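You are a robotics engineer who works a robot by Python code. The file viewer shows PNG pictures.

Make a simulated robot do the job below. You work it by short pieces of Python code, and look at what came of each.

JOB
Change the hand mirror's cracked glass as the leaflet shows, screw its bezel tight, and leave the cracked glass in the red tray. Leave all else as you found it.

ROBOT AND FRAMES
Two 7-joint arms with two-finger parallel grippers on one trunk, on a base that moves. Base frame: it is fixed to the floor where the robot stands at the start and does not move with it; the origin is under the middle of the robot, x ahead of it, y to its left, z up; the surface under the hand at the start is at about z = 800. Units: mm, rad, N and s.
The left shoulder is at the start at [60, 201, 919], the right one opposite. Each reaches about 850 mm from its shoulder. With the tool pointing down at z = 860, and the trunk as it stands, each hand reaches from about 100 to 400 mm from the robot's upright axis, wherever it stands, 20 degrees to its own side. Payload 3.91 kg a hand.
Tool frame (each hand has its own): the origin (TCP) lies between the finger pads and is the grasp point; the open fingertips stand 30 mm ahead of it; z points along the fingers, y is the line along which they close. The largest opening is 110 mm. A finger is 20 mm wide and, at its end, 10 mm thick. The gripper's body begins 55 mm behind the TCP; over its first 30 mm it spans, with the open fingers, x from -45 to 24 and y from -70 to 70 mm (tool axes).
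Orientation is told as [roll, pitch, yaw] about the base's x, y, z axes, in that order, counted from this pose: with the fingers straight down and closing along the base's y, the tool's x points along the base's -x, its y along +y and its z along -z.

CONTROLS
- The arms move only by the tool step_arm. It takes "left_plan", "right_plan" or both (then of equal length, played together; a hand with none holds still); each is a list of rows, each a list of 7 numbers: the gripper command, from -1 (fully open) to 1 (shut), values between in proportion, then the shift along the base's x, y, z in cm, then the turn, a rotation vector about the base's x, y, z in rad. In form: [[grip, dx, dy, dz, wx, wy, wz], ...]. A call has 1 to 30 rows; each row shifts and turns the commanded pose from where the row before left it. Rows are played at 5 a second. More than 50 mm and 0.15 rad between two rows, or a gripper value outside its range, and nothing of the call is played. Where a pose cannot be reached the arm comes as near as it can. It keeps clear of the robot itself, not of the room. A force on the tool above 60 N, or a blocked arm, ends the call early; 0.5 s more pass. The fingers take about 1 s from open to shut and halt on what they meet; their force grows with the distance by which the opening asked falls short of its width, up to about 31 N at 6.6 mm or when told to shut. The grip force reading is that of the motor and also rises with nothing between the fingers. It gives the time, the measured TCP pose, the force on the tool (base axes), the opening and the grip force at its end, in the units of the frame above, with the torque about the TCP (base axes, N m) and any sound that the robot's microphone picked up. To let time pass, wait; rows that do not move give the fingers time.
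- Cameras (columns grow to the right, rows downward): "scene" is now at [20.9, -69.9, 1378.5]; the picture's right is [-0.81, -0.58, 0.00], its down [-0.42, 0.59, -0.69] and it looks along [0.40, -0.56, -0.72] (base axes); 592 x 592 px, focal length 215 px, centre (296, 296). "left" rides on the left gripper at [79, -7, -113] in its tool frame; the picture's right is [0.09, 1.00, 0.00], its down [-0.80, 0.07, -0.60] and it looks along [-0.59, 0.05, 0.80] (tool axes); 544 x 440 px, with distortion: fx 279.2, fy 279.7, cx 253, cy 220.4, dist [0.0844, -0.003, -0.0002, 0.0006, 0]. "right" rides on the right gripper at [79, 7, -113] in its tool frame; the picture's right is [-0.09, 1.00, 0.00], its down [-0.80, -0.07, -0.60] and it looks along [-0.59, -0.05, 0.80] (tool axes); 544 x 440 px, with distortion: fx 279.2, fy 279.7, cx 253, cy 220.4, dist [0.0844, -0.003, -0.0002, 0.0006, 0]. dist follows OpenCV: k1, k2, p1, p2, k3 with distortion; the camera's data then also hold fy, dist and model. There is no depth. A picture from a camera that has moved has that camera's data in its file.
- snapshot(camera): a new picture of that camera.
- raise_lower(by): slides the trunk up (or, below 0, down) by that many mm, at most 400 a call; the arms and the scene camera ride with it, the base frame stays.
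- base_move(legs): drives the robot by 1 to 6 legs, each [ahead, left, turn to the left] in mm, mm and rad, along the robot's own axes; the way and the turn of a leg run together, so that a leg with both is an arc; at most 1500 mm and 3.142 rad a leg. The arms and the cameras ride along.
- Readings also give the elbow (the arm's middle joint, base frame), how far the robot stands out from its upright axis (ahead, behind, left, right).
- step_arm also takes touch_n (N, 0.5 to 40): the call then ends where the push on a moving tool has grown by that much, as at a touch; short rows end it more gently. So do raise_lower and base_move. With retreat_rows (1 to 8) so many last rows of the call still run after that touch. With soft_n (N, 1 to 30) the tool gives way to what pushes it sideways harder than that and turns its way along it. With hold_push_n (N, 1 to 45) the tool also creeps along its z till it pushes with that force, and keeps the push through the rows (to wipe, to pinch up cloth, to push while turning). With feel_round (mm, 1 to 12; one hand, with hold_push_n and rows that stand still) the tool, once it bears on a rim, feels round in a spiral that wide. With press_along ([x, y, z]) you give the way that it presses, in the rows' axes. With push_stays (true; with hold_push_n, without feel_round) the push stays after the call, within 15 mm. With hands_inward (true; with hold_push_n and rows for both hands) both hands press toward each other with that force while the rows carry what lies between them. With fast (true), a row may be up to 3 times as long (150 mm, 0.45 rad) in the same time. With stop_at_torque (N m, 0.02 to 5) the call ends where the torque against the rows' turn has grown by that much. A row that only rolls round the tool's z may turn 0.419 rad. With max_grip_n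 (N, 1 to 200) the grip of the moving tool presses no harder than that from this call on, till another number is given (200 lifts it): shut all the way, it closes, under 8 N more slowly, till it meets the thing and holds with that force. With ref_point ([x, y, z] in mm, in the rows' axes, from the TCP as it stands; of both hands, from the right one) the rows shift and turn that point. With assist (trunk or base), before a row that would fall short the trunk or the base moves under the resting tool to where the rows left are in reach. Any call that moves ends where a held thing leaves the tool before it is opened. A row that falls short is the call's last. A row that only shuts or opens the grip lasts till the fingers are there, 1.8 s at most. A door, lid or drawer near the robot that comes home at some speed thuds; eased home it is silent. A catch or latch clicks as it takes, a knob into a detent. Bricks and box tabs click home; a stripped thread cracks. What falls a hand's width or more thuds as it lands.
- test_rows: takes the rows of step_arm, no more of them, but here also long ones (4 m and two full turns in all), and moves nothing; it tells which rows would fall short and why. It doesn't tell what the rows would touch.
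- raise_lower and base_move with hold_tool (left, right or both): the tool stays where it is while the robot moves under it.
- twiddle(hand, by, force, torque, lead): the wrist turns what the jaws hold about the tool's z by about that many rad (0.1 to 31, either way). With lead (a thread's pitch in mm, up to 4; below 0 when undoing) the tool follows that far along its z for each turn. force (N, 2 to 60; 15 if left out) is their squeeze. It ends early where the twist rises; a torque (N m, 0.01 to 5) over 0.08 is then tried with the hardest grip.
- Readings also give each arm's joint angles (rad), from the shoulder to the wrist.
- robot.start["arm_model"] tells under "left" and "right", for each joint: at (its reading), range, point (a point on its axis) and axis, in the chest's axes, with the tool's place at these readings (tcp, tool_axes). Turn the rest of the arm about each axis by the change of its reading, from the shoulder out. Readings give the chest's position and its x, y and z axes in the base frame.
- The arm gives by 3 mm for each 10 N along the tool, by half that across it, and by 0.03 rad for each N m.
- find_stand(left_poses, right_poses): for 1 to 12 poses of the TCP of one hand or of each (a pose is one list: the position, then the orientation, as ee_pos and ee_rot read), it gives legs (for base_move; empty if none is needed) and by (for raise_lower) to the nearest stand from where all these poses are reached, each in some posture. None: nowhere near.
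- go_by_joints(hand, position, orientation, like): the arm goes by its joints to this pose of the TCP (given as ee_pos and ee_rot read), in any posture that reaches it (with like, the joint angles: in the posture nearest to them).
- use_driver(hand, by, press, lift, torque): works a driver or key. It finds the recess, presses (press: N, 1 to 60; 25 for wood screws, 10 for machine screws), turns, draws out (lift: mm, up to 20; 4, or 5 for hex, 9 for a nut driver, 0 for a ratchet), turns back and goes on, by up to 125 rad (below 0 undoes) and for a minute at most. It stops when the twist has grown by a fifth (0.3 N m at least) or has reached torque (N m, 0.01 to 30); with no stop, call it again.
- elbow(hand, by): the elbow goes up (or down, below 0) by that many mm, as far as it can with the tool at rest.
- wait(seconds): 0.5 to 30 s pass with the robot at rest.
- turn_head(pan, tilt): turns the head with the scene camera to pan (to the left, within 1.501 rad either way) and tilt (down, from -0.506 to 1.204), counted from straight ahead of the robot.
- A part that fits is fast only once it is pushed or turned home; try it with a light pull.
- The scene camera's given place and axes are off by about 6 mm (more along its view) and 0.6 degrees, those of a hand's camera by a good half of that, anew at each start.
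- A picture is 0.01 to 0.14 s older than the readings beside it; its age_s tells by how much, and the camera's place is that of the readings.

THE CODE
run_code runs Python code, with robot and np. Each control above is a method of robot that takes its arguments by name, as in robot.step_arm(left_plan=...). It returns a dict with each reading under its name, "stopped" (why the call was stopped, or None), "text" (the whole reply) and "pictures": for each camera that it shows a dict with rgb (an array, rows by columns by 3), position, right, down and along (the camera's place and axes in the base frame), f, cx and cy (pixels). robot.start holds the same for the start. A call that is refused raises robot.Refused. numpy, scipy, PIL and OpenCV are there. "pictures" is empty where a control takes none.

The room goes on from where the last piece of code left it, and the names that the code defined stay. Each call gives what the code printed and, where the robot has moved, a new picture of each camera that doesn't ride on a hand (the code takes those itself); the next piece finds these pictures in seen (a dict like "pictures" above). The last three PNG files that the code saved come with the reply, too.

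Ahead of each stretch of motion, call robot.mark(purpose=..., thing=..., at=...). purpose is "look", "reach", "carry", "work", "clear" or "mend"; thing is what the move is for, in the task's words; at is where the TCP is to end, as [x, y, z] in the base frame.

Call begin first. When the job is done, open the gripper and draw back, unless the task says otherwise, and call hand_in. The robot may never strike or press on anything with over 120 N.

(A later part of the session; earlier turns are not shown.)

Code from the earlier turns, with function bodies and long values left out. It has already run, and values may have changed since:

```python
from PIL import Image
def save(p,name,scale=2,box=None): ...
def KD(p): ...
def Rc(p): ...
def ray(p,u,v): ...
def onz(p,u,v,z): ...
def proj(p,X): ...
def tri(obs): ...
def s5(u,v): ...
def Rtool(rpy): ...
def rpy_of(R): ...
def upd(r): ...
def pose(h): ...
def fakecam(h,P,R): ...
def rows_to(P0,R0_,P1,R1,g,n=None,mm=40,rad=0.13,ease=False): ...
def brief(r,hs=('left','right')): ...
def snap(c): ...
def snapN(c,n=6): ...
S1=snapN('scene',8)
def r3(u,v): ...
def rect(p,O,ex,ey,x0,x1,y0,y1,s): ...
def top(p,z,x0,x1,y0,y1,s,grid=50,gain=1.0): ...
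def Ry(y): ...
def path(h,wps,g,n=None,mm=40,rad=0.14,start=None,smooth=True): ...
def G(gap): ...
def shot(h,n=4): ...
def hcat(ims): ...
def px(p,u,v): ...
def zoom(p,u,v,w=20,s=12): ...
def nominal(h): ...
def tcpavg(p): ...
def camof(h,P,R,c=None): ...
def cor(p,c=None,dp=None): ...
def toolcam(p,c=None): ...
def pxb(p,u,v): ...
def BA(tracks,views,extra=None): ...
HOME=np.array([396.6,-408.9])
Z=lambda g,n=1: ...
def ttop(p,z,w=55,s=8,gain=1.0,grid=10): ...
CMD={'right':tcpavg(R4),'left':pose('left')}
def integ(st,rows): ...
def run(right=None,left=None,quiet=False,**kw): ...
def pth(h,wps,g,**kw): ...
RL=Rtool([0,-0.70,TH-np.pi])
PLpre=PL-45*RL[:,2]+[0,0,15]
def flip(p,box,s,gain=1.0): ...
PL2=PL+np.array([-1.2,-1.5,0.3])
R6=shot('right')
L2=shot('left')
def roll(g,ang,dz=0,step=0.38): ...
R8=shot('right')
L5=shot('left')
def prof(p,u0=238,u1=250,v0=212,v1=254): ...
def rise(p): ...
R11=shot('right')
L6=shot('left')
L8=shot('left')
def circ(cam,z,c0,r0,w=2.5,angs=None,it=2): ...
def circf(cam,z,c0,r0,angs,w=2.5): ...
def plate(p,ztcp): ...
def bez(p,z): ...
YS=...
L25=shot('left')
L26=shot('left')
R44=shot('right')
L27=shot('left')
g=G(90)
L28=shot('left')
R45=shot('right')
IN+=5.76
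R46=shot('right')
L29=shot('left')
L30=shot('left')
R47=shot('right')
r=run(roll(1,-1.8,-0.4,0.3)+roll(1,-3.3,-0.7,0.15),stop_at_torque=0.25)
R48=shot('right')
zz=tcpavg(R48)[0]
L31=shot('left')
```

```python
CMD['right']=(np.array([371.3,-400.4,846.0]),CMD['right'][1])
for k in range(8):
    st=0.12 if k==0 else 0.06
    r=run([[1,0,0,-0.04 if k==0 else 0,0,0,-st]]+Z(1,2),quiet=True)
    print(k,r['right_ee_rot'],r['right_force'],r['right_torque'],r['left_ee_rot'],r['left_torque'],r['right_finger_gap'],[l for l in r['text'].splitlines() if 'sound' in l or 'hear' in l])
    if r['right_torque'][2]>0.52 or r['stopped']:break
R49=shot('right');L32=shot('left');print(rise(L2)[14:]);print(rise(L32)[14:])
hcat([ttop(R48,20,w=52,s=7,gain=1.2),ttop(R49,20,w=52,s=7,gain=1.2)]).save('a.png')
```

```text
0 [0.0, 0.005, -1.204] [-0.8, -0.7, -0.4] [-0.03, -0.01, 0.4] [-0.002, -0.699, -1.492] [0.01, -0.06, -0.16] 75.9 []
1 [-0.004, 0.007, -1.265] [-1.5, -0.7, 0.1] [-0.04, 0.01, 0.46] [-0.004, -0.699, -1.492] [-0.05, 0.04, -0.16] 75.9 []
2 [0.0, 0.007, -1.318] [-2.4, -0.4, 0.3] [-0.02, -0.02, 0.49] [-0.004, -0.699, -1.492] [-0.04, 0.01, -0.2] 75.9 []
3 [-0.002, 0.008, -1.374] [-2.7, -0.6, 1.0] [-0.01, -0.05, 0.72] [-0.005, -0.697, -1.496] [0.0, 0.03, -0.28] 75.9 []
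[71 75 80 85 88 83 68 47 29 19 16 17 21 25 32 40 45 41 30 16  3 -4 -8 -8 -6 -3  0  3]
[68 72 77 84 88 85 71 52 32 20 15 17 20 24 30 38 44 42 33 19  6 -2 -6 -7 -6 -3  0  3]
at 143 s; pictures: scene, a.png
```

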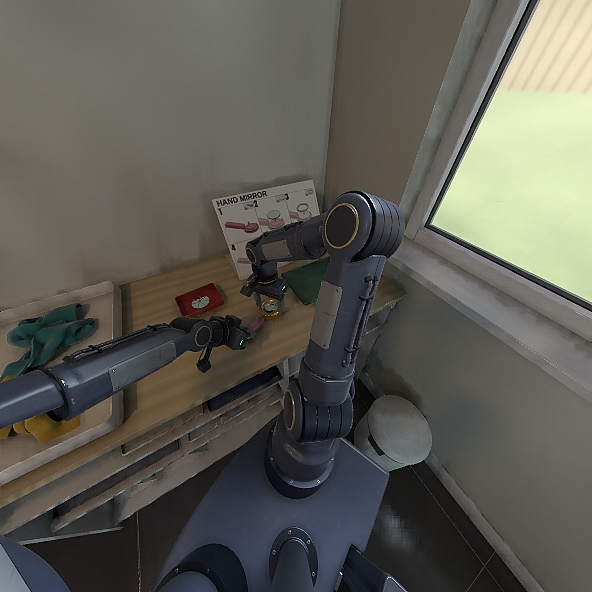

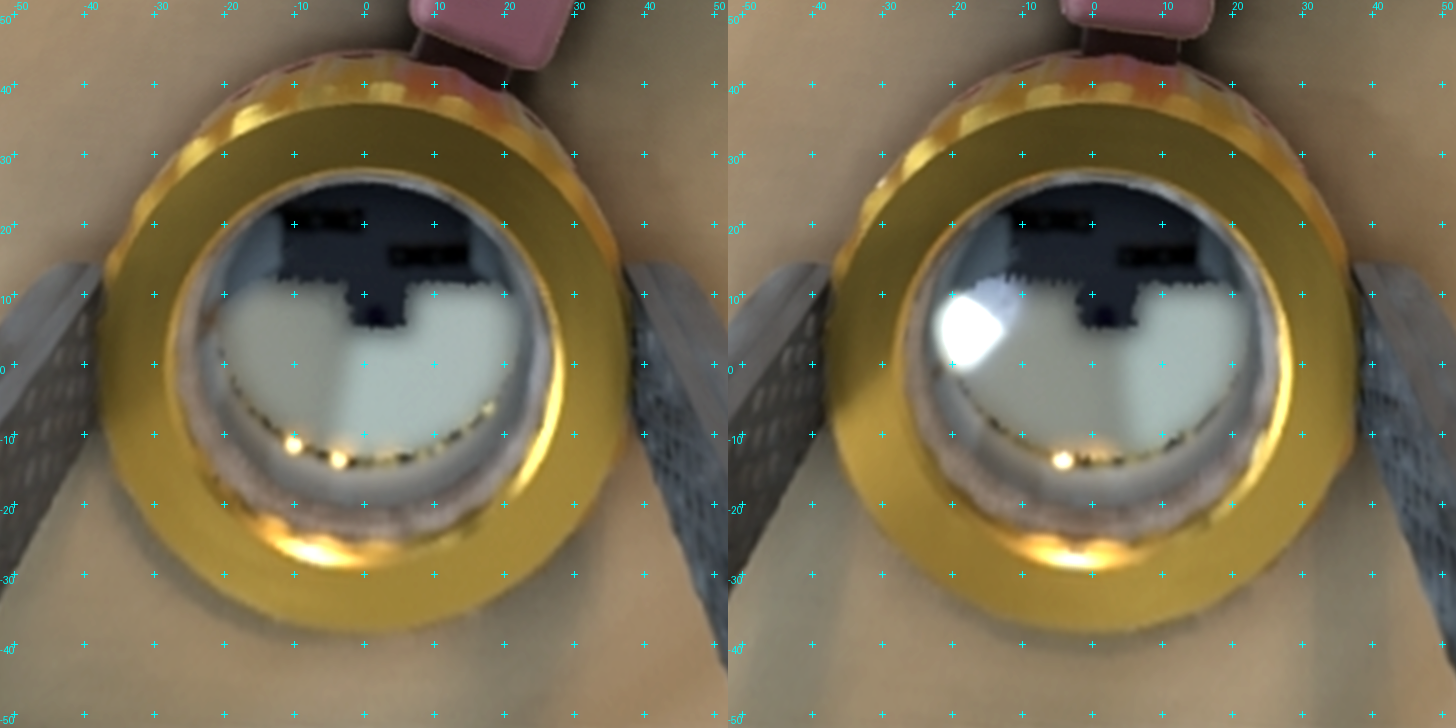

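```python
print(rpy_of(CMD['right'][1]),CMD['right'][0],tcpavg(R49)[0])
yn=rpy_of(CMD['right'][1])[2];y1=-0.62
robot.mark(purpose='reach',thing='hand mirror',at=[371.2,-400.2,841])
a=Z(g)+roll(g,y1-yn)
b=path('right',[([371.2,-400.2,840.8],Ry(y1))],g,n=1,start=integ(CMD['right'],a))
r=run(a+b+Z(g)+Z(1,2))
R50=shot('right');print(tcpavg(R50)[0],bez(R50,15),bez(R6,15))
gl=G(60)
if 75<r['right_finger_gap']<79:
    robot.mark(purpose='clear',thing="hand mirror's handle",at=[365,-195,940])
    r=run(left=Z(gl)+pth('left',[(PL2+[0,6,22],RL),(PLpre,RL),([365,-195,940],RL)],gl,mm=26))
R51=shot('right');L33=shot('left')
hcat([ttop(R6,15,w=52,s=7,gain=1.2),ttop(R51,15,w=52,s=7,gain=1.2)]).save('a.png');save(L33,'l.png')
```

```text
[-0.001  0.008 -1.404] [ 371.3 -400.4  845.6] [ 369.475 -401.306  845.607]
stopped: None clock 146.4
left [359.5, -273.4, 830.7] [-0.002, -0.696, -1.488] F [0.3, 0.7, 0.6] T [0.01, -0.03, -0.03] gap 23.3 gf 30.7 q [-0.581, 0.979, 0.435, 1.599, -0.454, 0.349, -0.311] elb [292.4, 122.4, 1148.4]
right [370.5, -401.2, 840.9] [0.0, 0.0, -0.608] F [-0.1, -0.1, 0.5] T [-0.04, 0.0, 0.01] gap 75.9 gf 30.5 q [0.796, 0.204, 0.417, 1.861, -0.485, 1.007, 0.461] elb [107.0, -362.7, 1214.2]
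  | right joints allow a turn about the tool's z of: [2.618, -4.014]
[ 370.37  -400.986  840.329] (array([ 0.179, -0.091, 37.647]), np.float64(0.05256008008834101)) (array([-0.359, -0.093, 37.591]), np.float64(0.09073584054710082))
stopped: None clock 148.9
left [365.4, -193.2, 939.5] [-0.002, -0.696, -1.488] F [-0.3, -0.1, -0.1] T [-0.04, -0.02, 0.03] gap 60.0 gf 0.1 q [-0.365, 0.679, 0.632, 1.686, -0.333, 0.6, -0.424] elb [255.5, 220.7, 1191.7]
right [370.5, -401.1, 840.9] [0.0, 0.0, -0.608] F [-0.1, 0.5, 0.8] T [-0.1, 0.03, -0.02] gap 75.9 gf 30.9 q [0.796, 0.206, 0.417, 1.861, -0.485, 1.007, 0.461] elb [107.0, -362.7, 1214.2]
  | left joints allow a turn about the tool's z of: [3.142, -4.363]
at 149 s; pictures: scene, a.png, l.png
```

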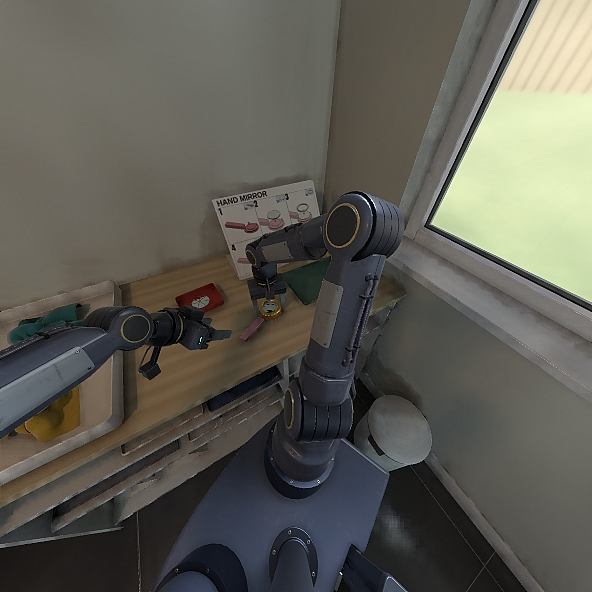

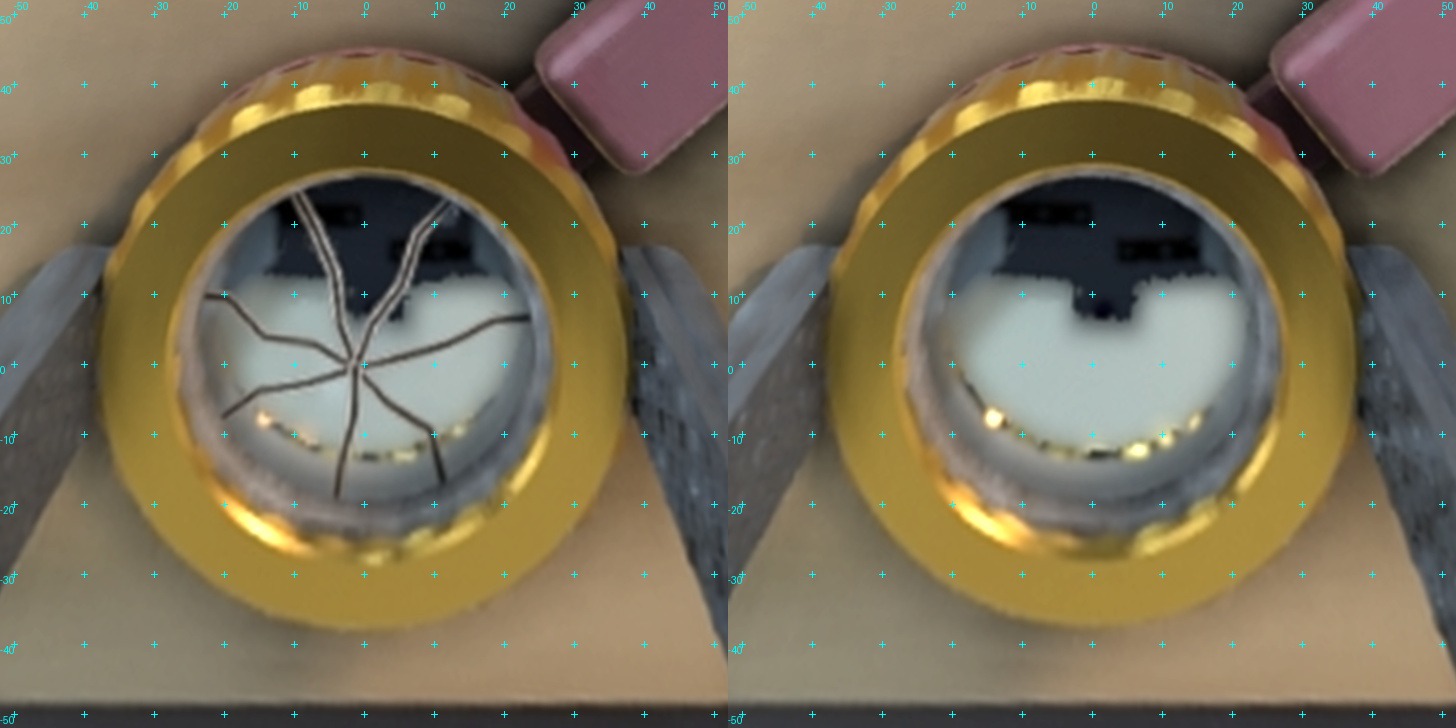

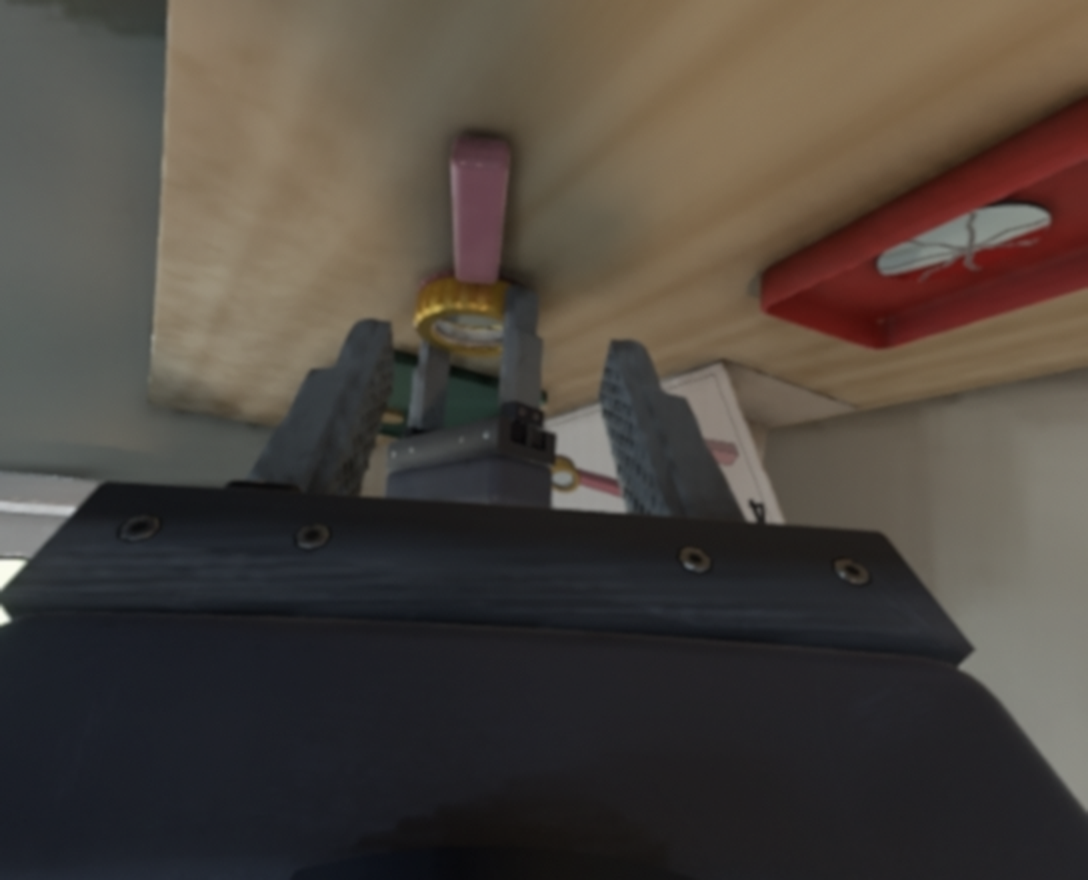

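```python
z0=CMD['right'][0][2];ye=y1-2.42
a=pth('right',[([371.2,-400.2,z0+8],Ry(y1))],1,n=1)
b=path('right',[([375,-401.5,z0+9],Ry(ye+0.9)),([394,-408,z0+8],Ry(ye+0.12)),([*HOME,z0+5],Ry(ye))],1,start=integ(CMD['right'],a))
c=path('right',[([*HOME,z0-0.4],Ry(ye))],1,n=3,start=integ(CMD['right'],a+b))
rr=a+b+c+Z(1,2)
t=robot.test_rows(right_plan=rr)['text'];print(len(rr),t)
if 'every row' in t:
    robot.mark(purpose='carry',thing='hand mirror',at=[*HOME,z0])
    r=run(rr)
    R52=shot('right');print(tcpavg(R52)[0]);save(R52,'r.png')
```

```text
24 every row is in reach
stopped: None clock 153.7
left [365.5, -193.5, 939.1] [-0.002, -0.696, -1.488] F [0.3, 0.7, 0.1] T [-0.01, -0.01, -0.02] gap 60.0 gf 0.1 q [-0.367, 0.681, 0.632, 1.686, -0.333, 0.6, -0.424] elb [255.5, 220.7, 1191.7]
right [395.4, -409.6, 840.6] [-0.002, -0.002, -3.03] F [-0.4, 1.1, 1.0] T [0.0, -0.12, 0.01] gap 75.9 gf 30.8 q [0.552, 0.258, 0.154, 1.766, -0.426, 1.018, 2.829] elb [132.4, -356.8, 1213.4]
  | right joints allow a turn about the tool's z of: [0.175, -6.283]
[ 395.18  -410.008  840.429]
at 154 s; pictures: scene, r.png
```

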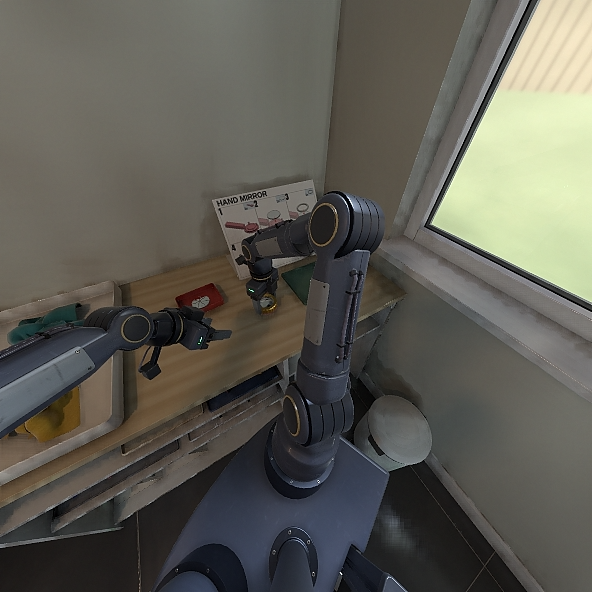

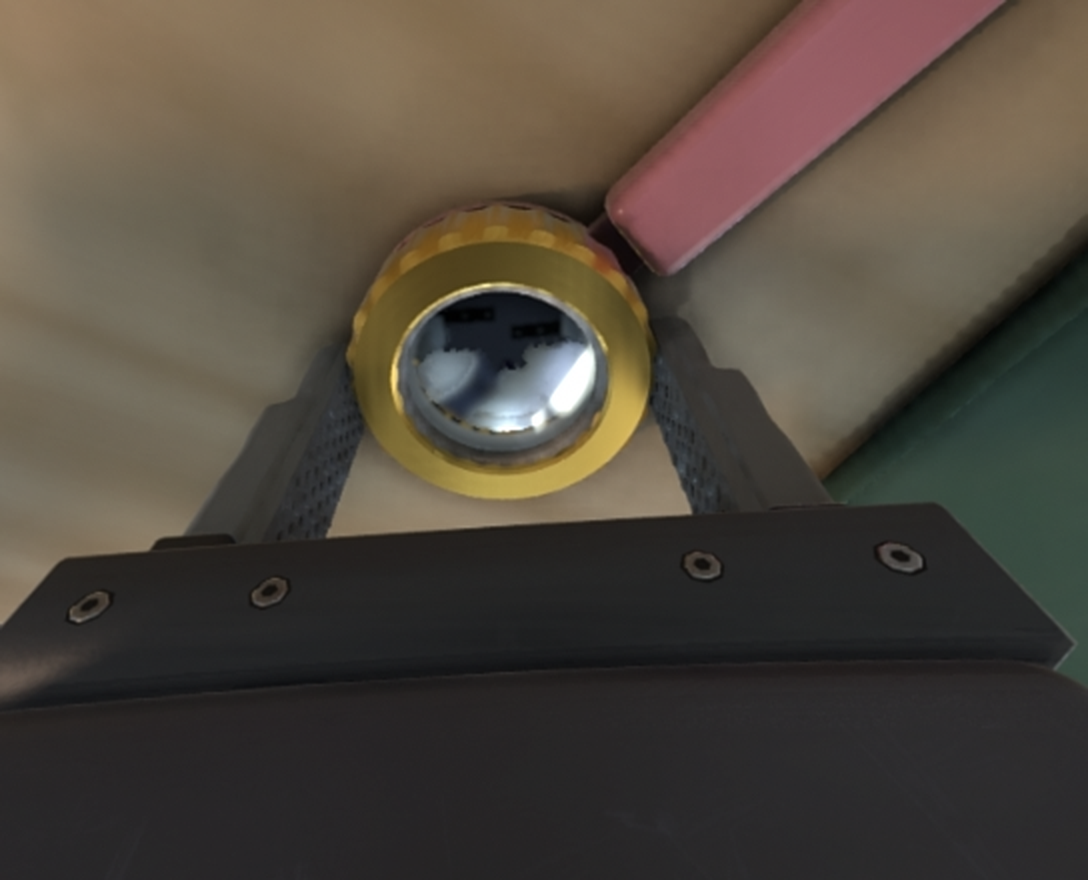

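```python
PE=[385,-415,960]
rr=Z(G(94))+pth('right',[([*HOME,880],Ry(ye)),(PE,Ry(ye+0.3))],(G(94),-1),mm=25)
ll=Z(-1,len(rr))
robot.mark(purpose='clear',thing='hand mirror',at=PE)
r=run(rr,ll)
R53=shot('right');L34=shot('left');S6=shot('scene',6)
save(R53,'r.png');flip(L34,(100,40,544,280),3,1.2).save('l.png')
hcat([Image.fromarray(np.clip(p['rgb']*1.4,0,255).astype(np.uint8)).crop((160,170,380,335)).resize((880,660),Image.LANCZOS) for p in(S1,S6)]).save('s.png')
```

```text
stopped: None clock 156.2
left [365.4, -193.7, 939.4] [-0.003, -0.701, -1.489] F [-0.5, -0.3, 0.2] T [0.01, -0.01, 0.02] gap 110.1 gf 0.0 q [-0.365, 0.679, 0.632, 1.689, -0.333, 0.593, -0.426] elb [259.7, 222.6, 1190.6]
right [383.7, -415.6, 960.5] [0.002, -0.007, -2.731] F [0.2, 0.1, 0.4] T [0.0, 0.03, 0.0] gap 110.2 gf 0.1 q [0.515, 0.098, 0.192, 1.574, -0.363, 1.372, 2.461] elb [90.8, -332.3, 1230.0]
  | left joints allow a turn about the tool's z of: [3.142, -4.363]
  | right joints allow a turn about the tool's z of: [0.524, -5.411]
at 156 s; pictures: scene, r.png, l.png, s.png
```

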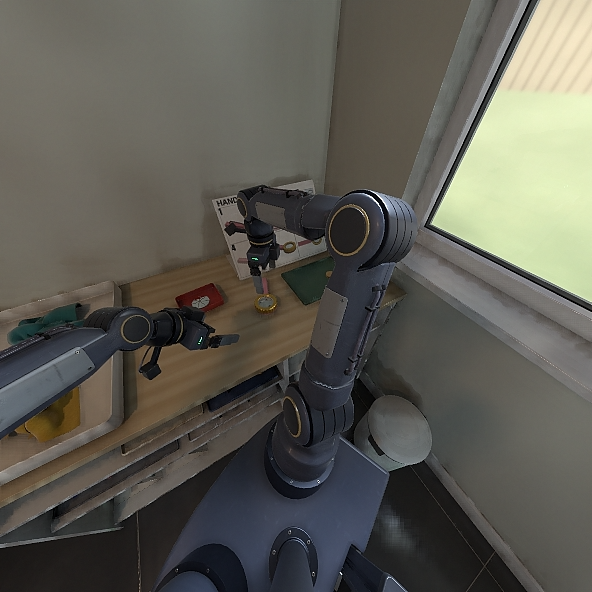

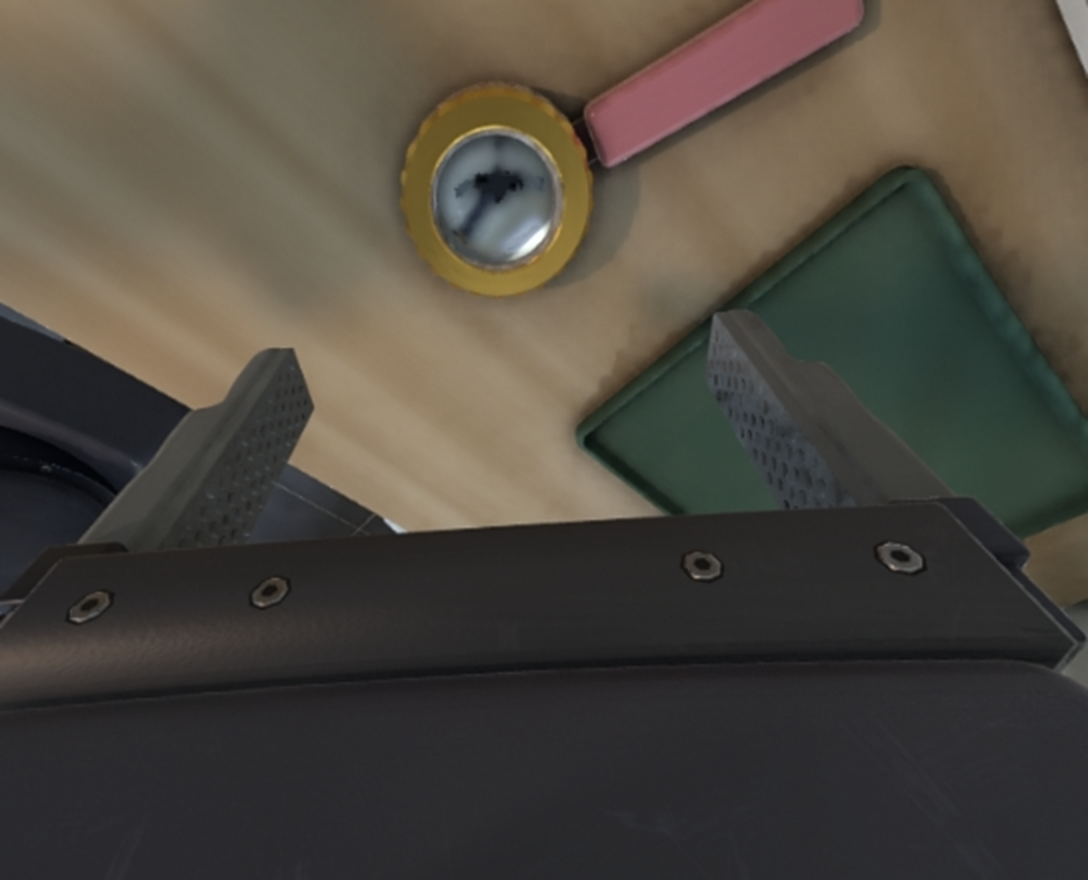

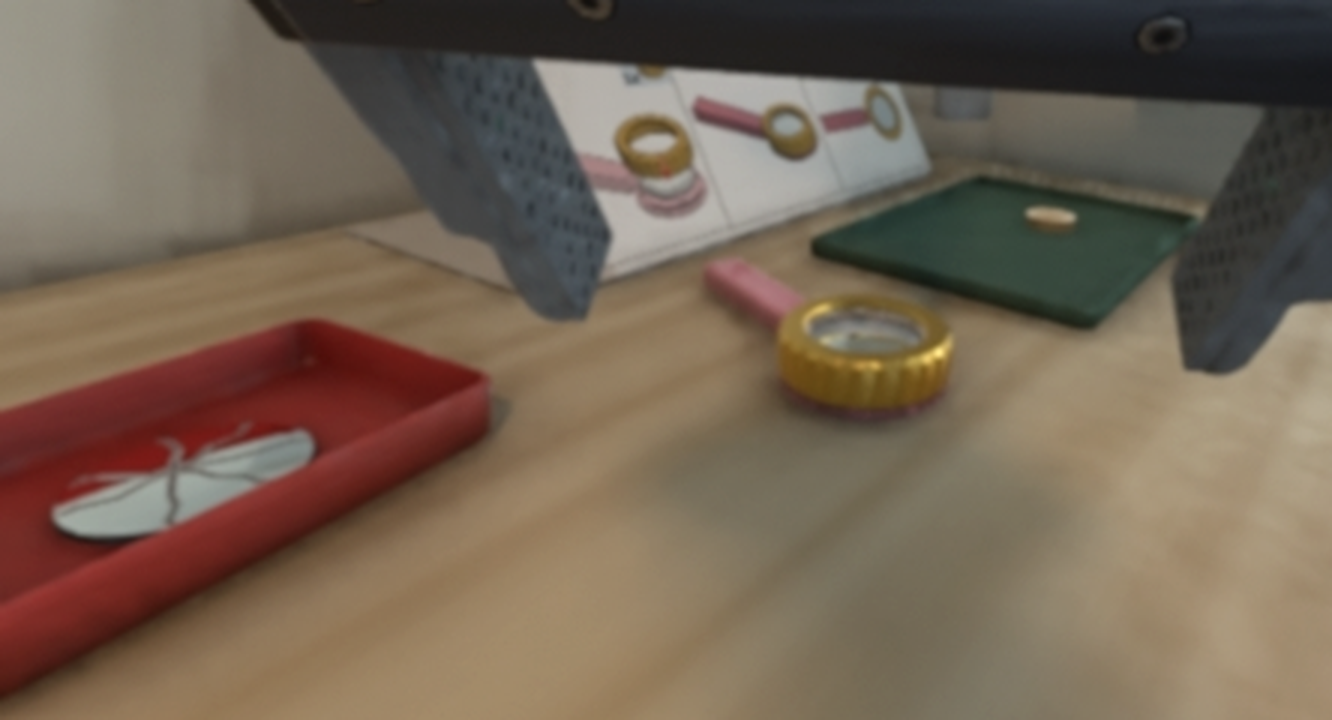

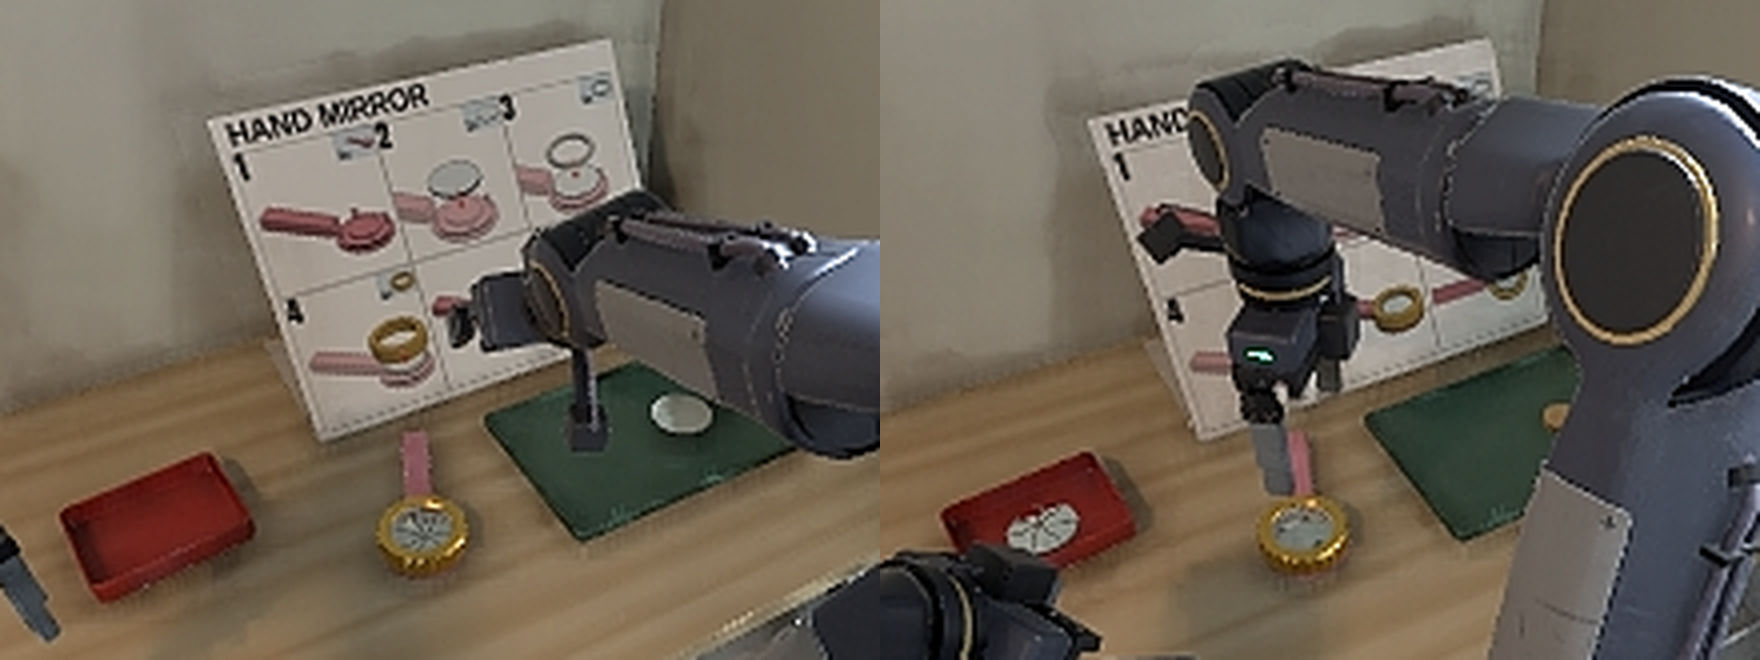

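Request:
hand_in()

```text
Handed in.
```

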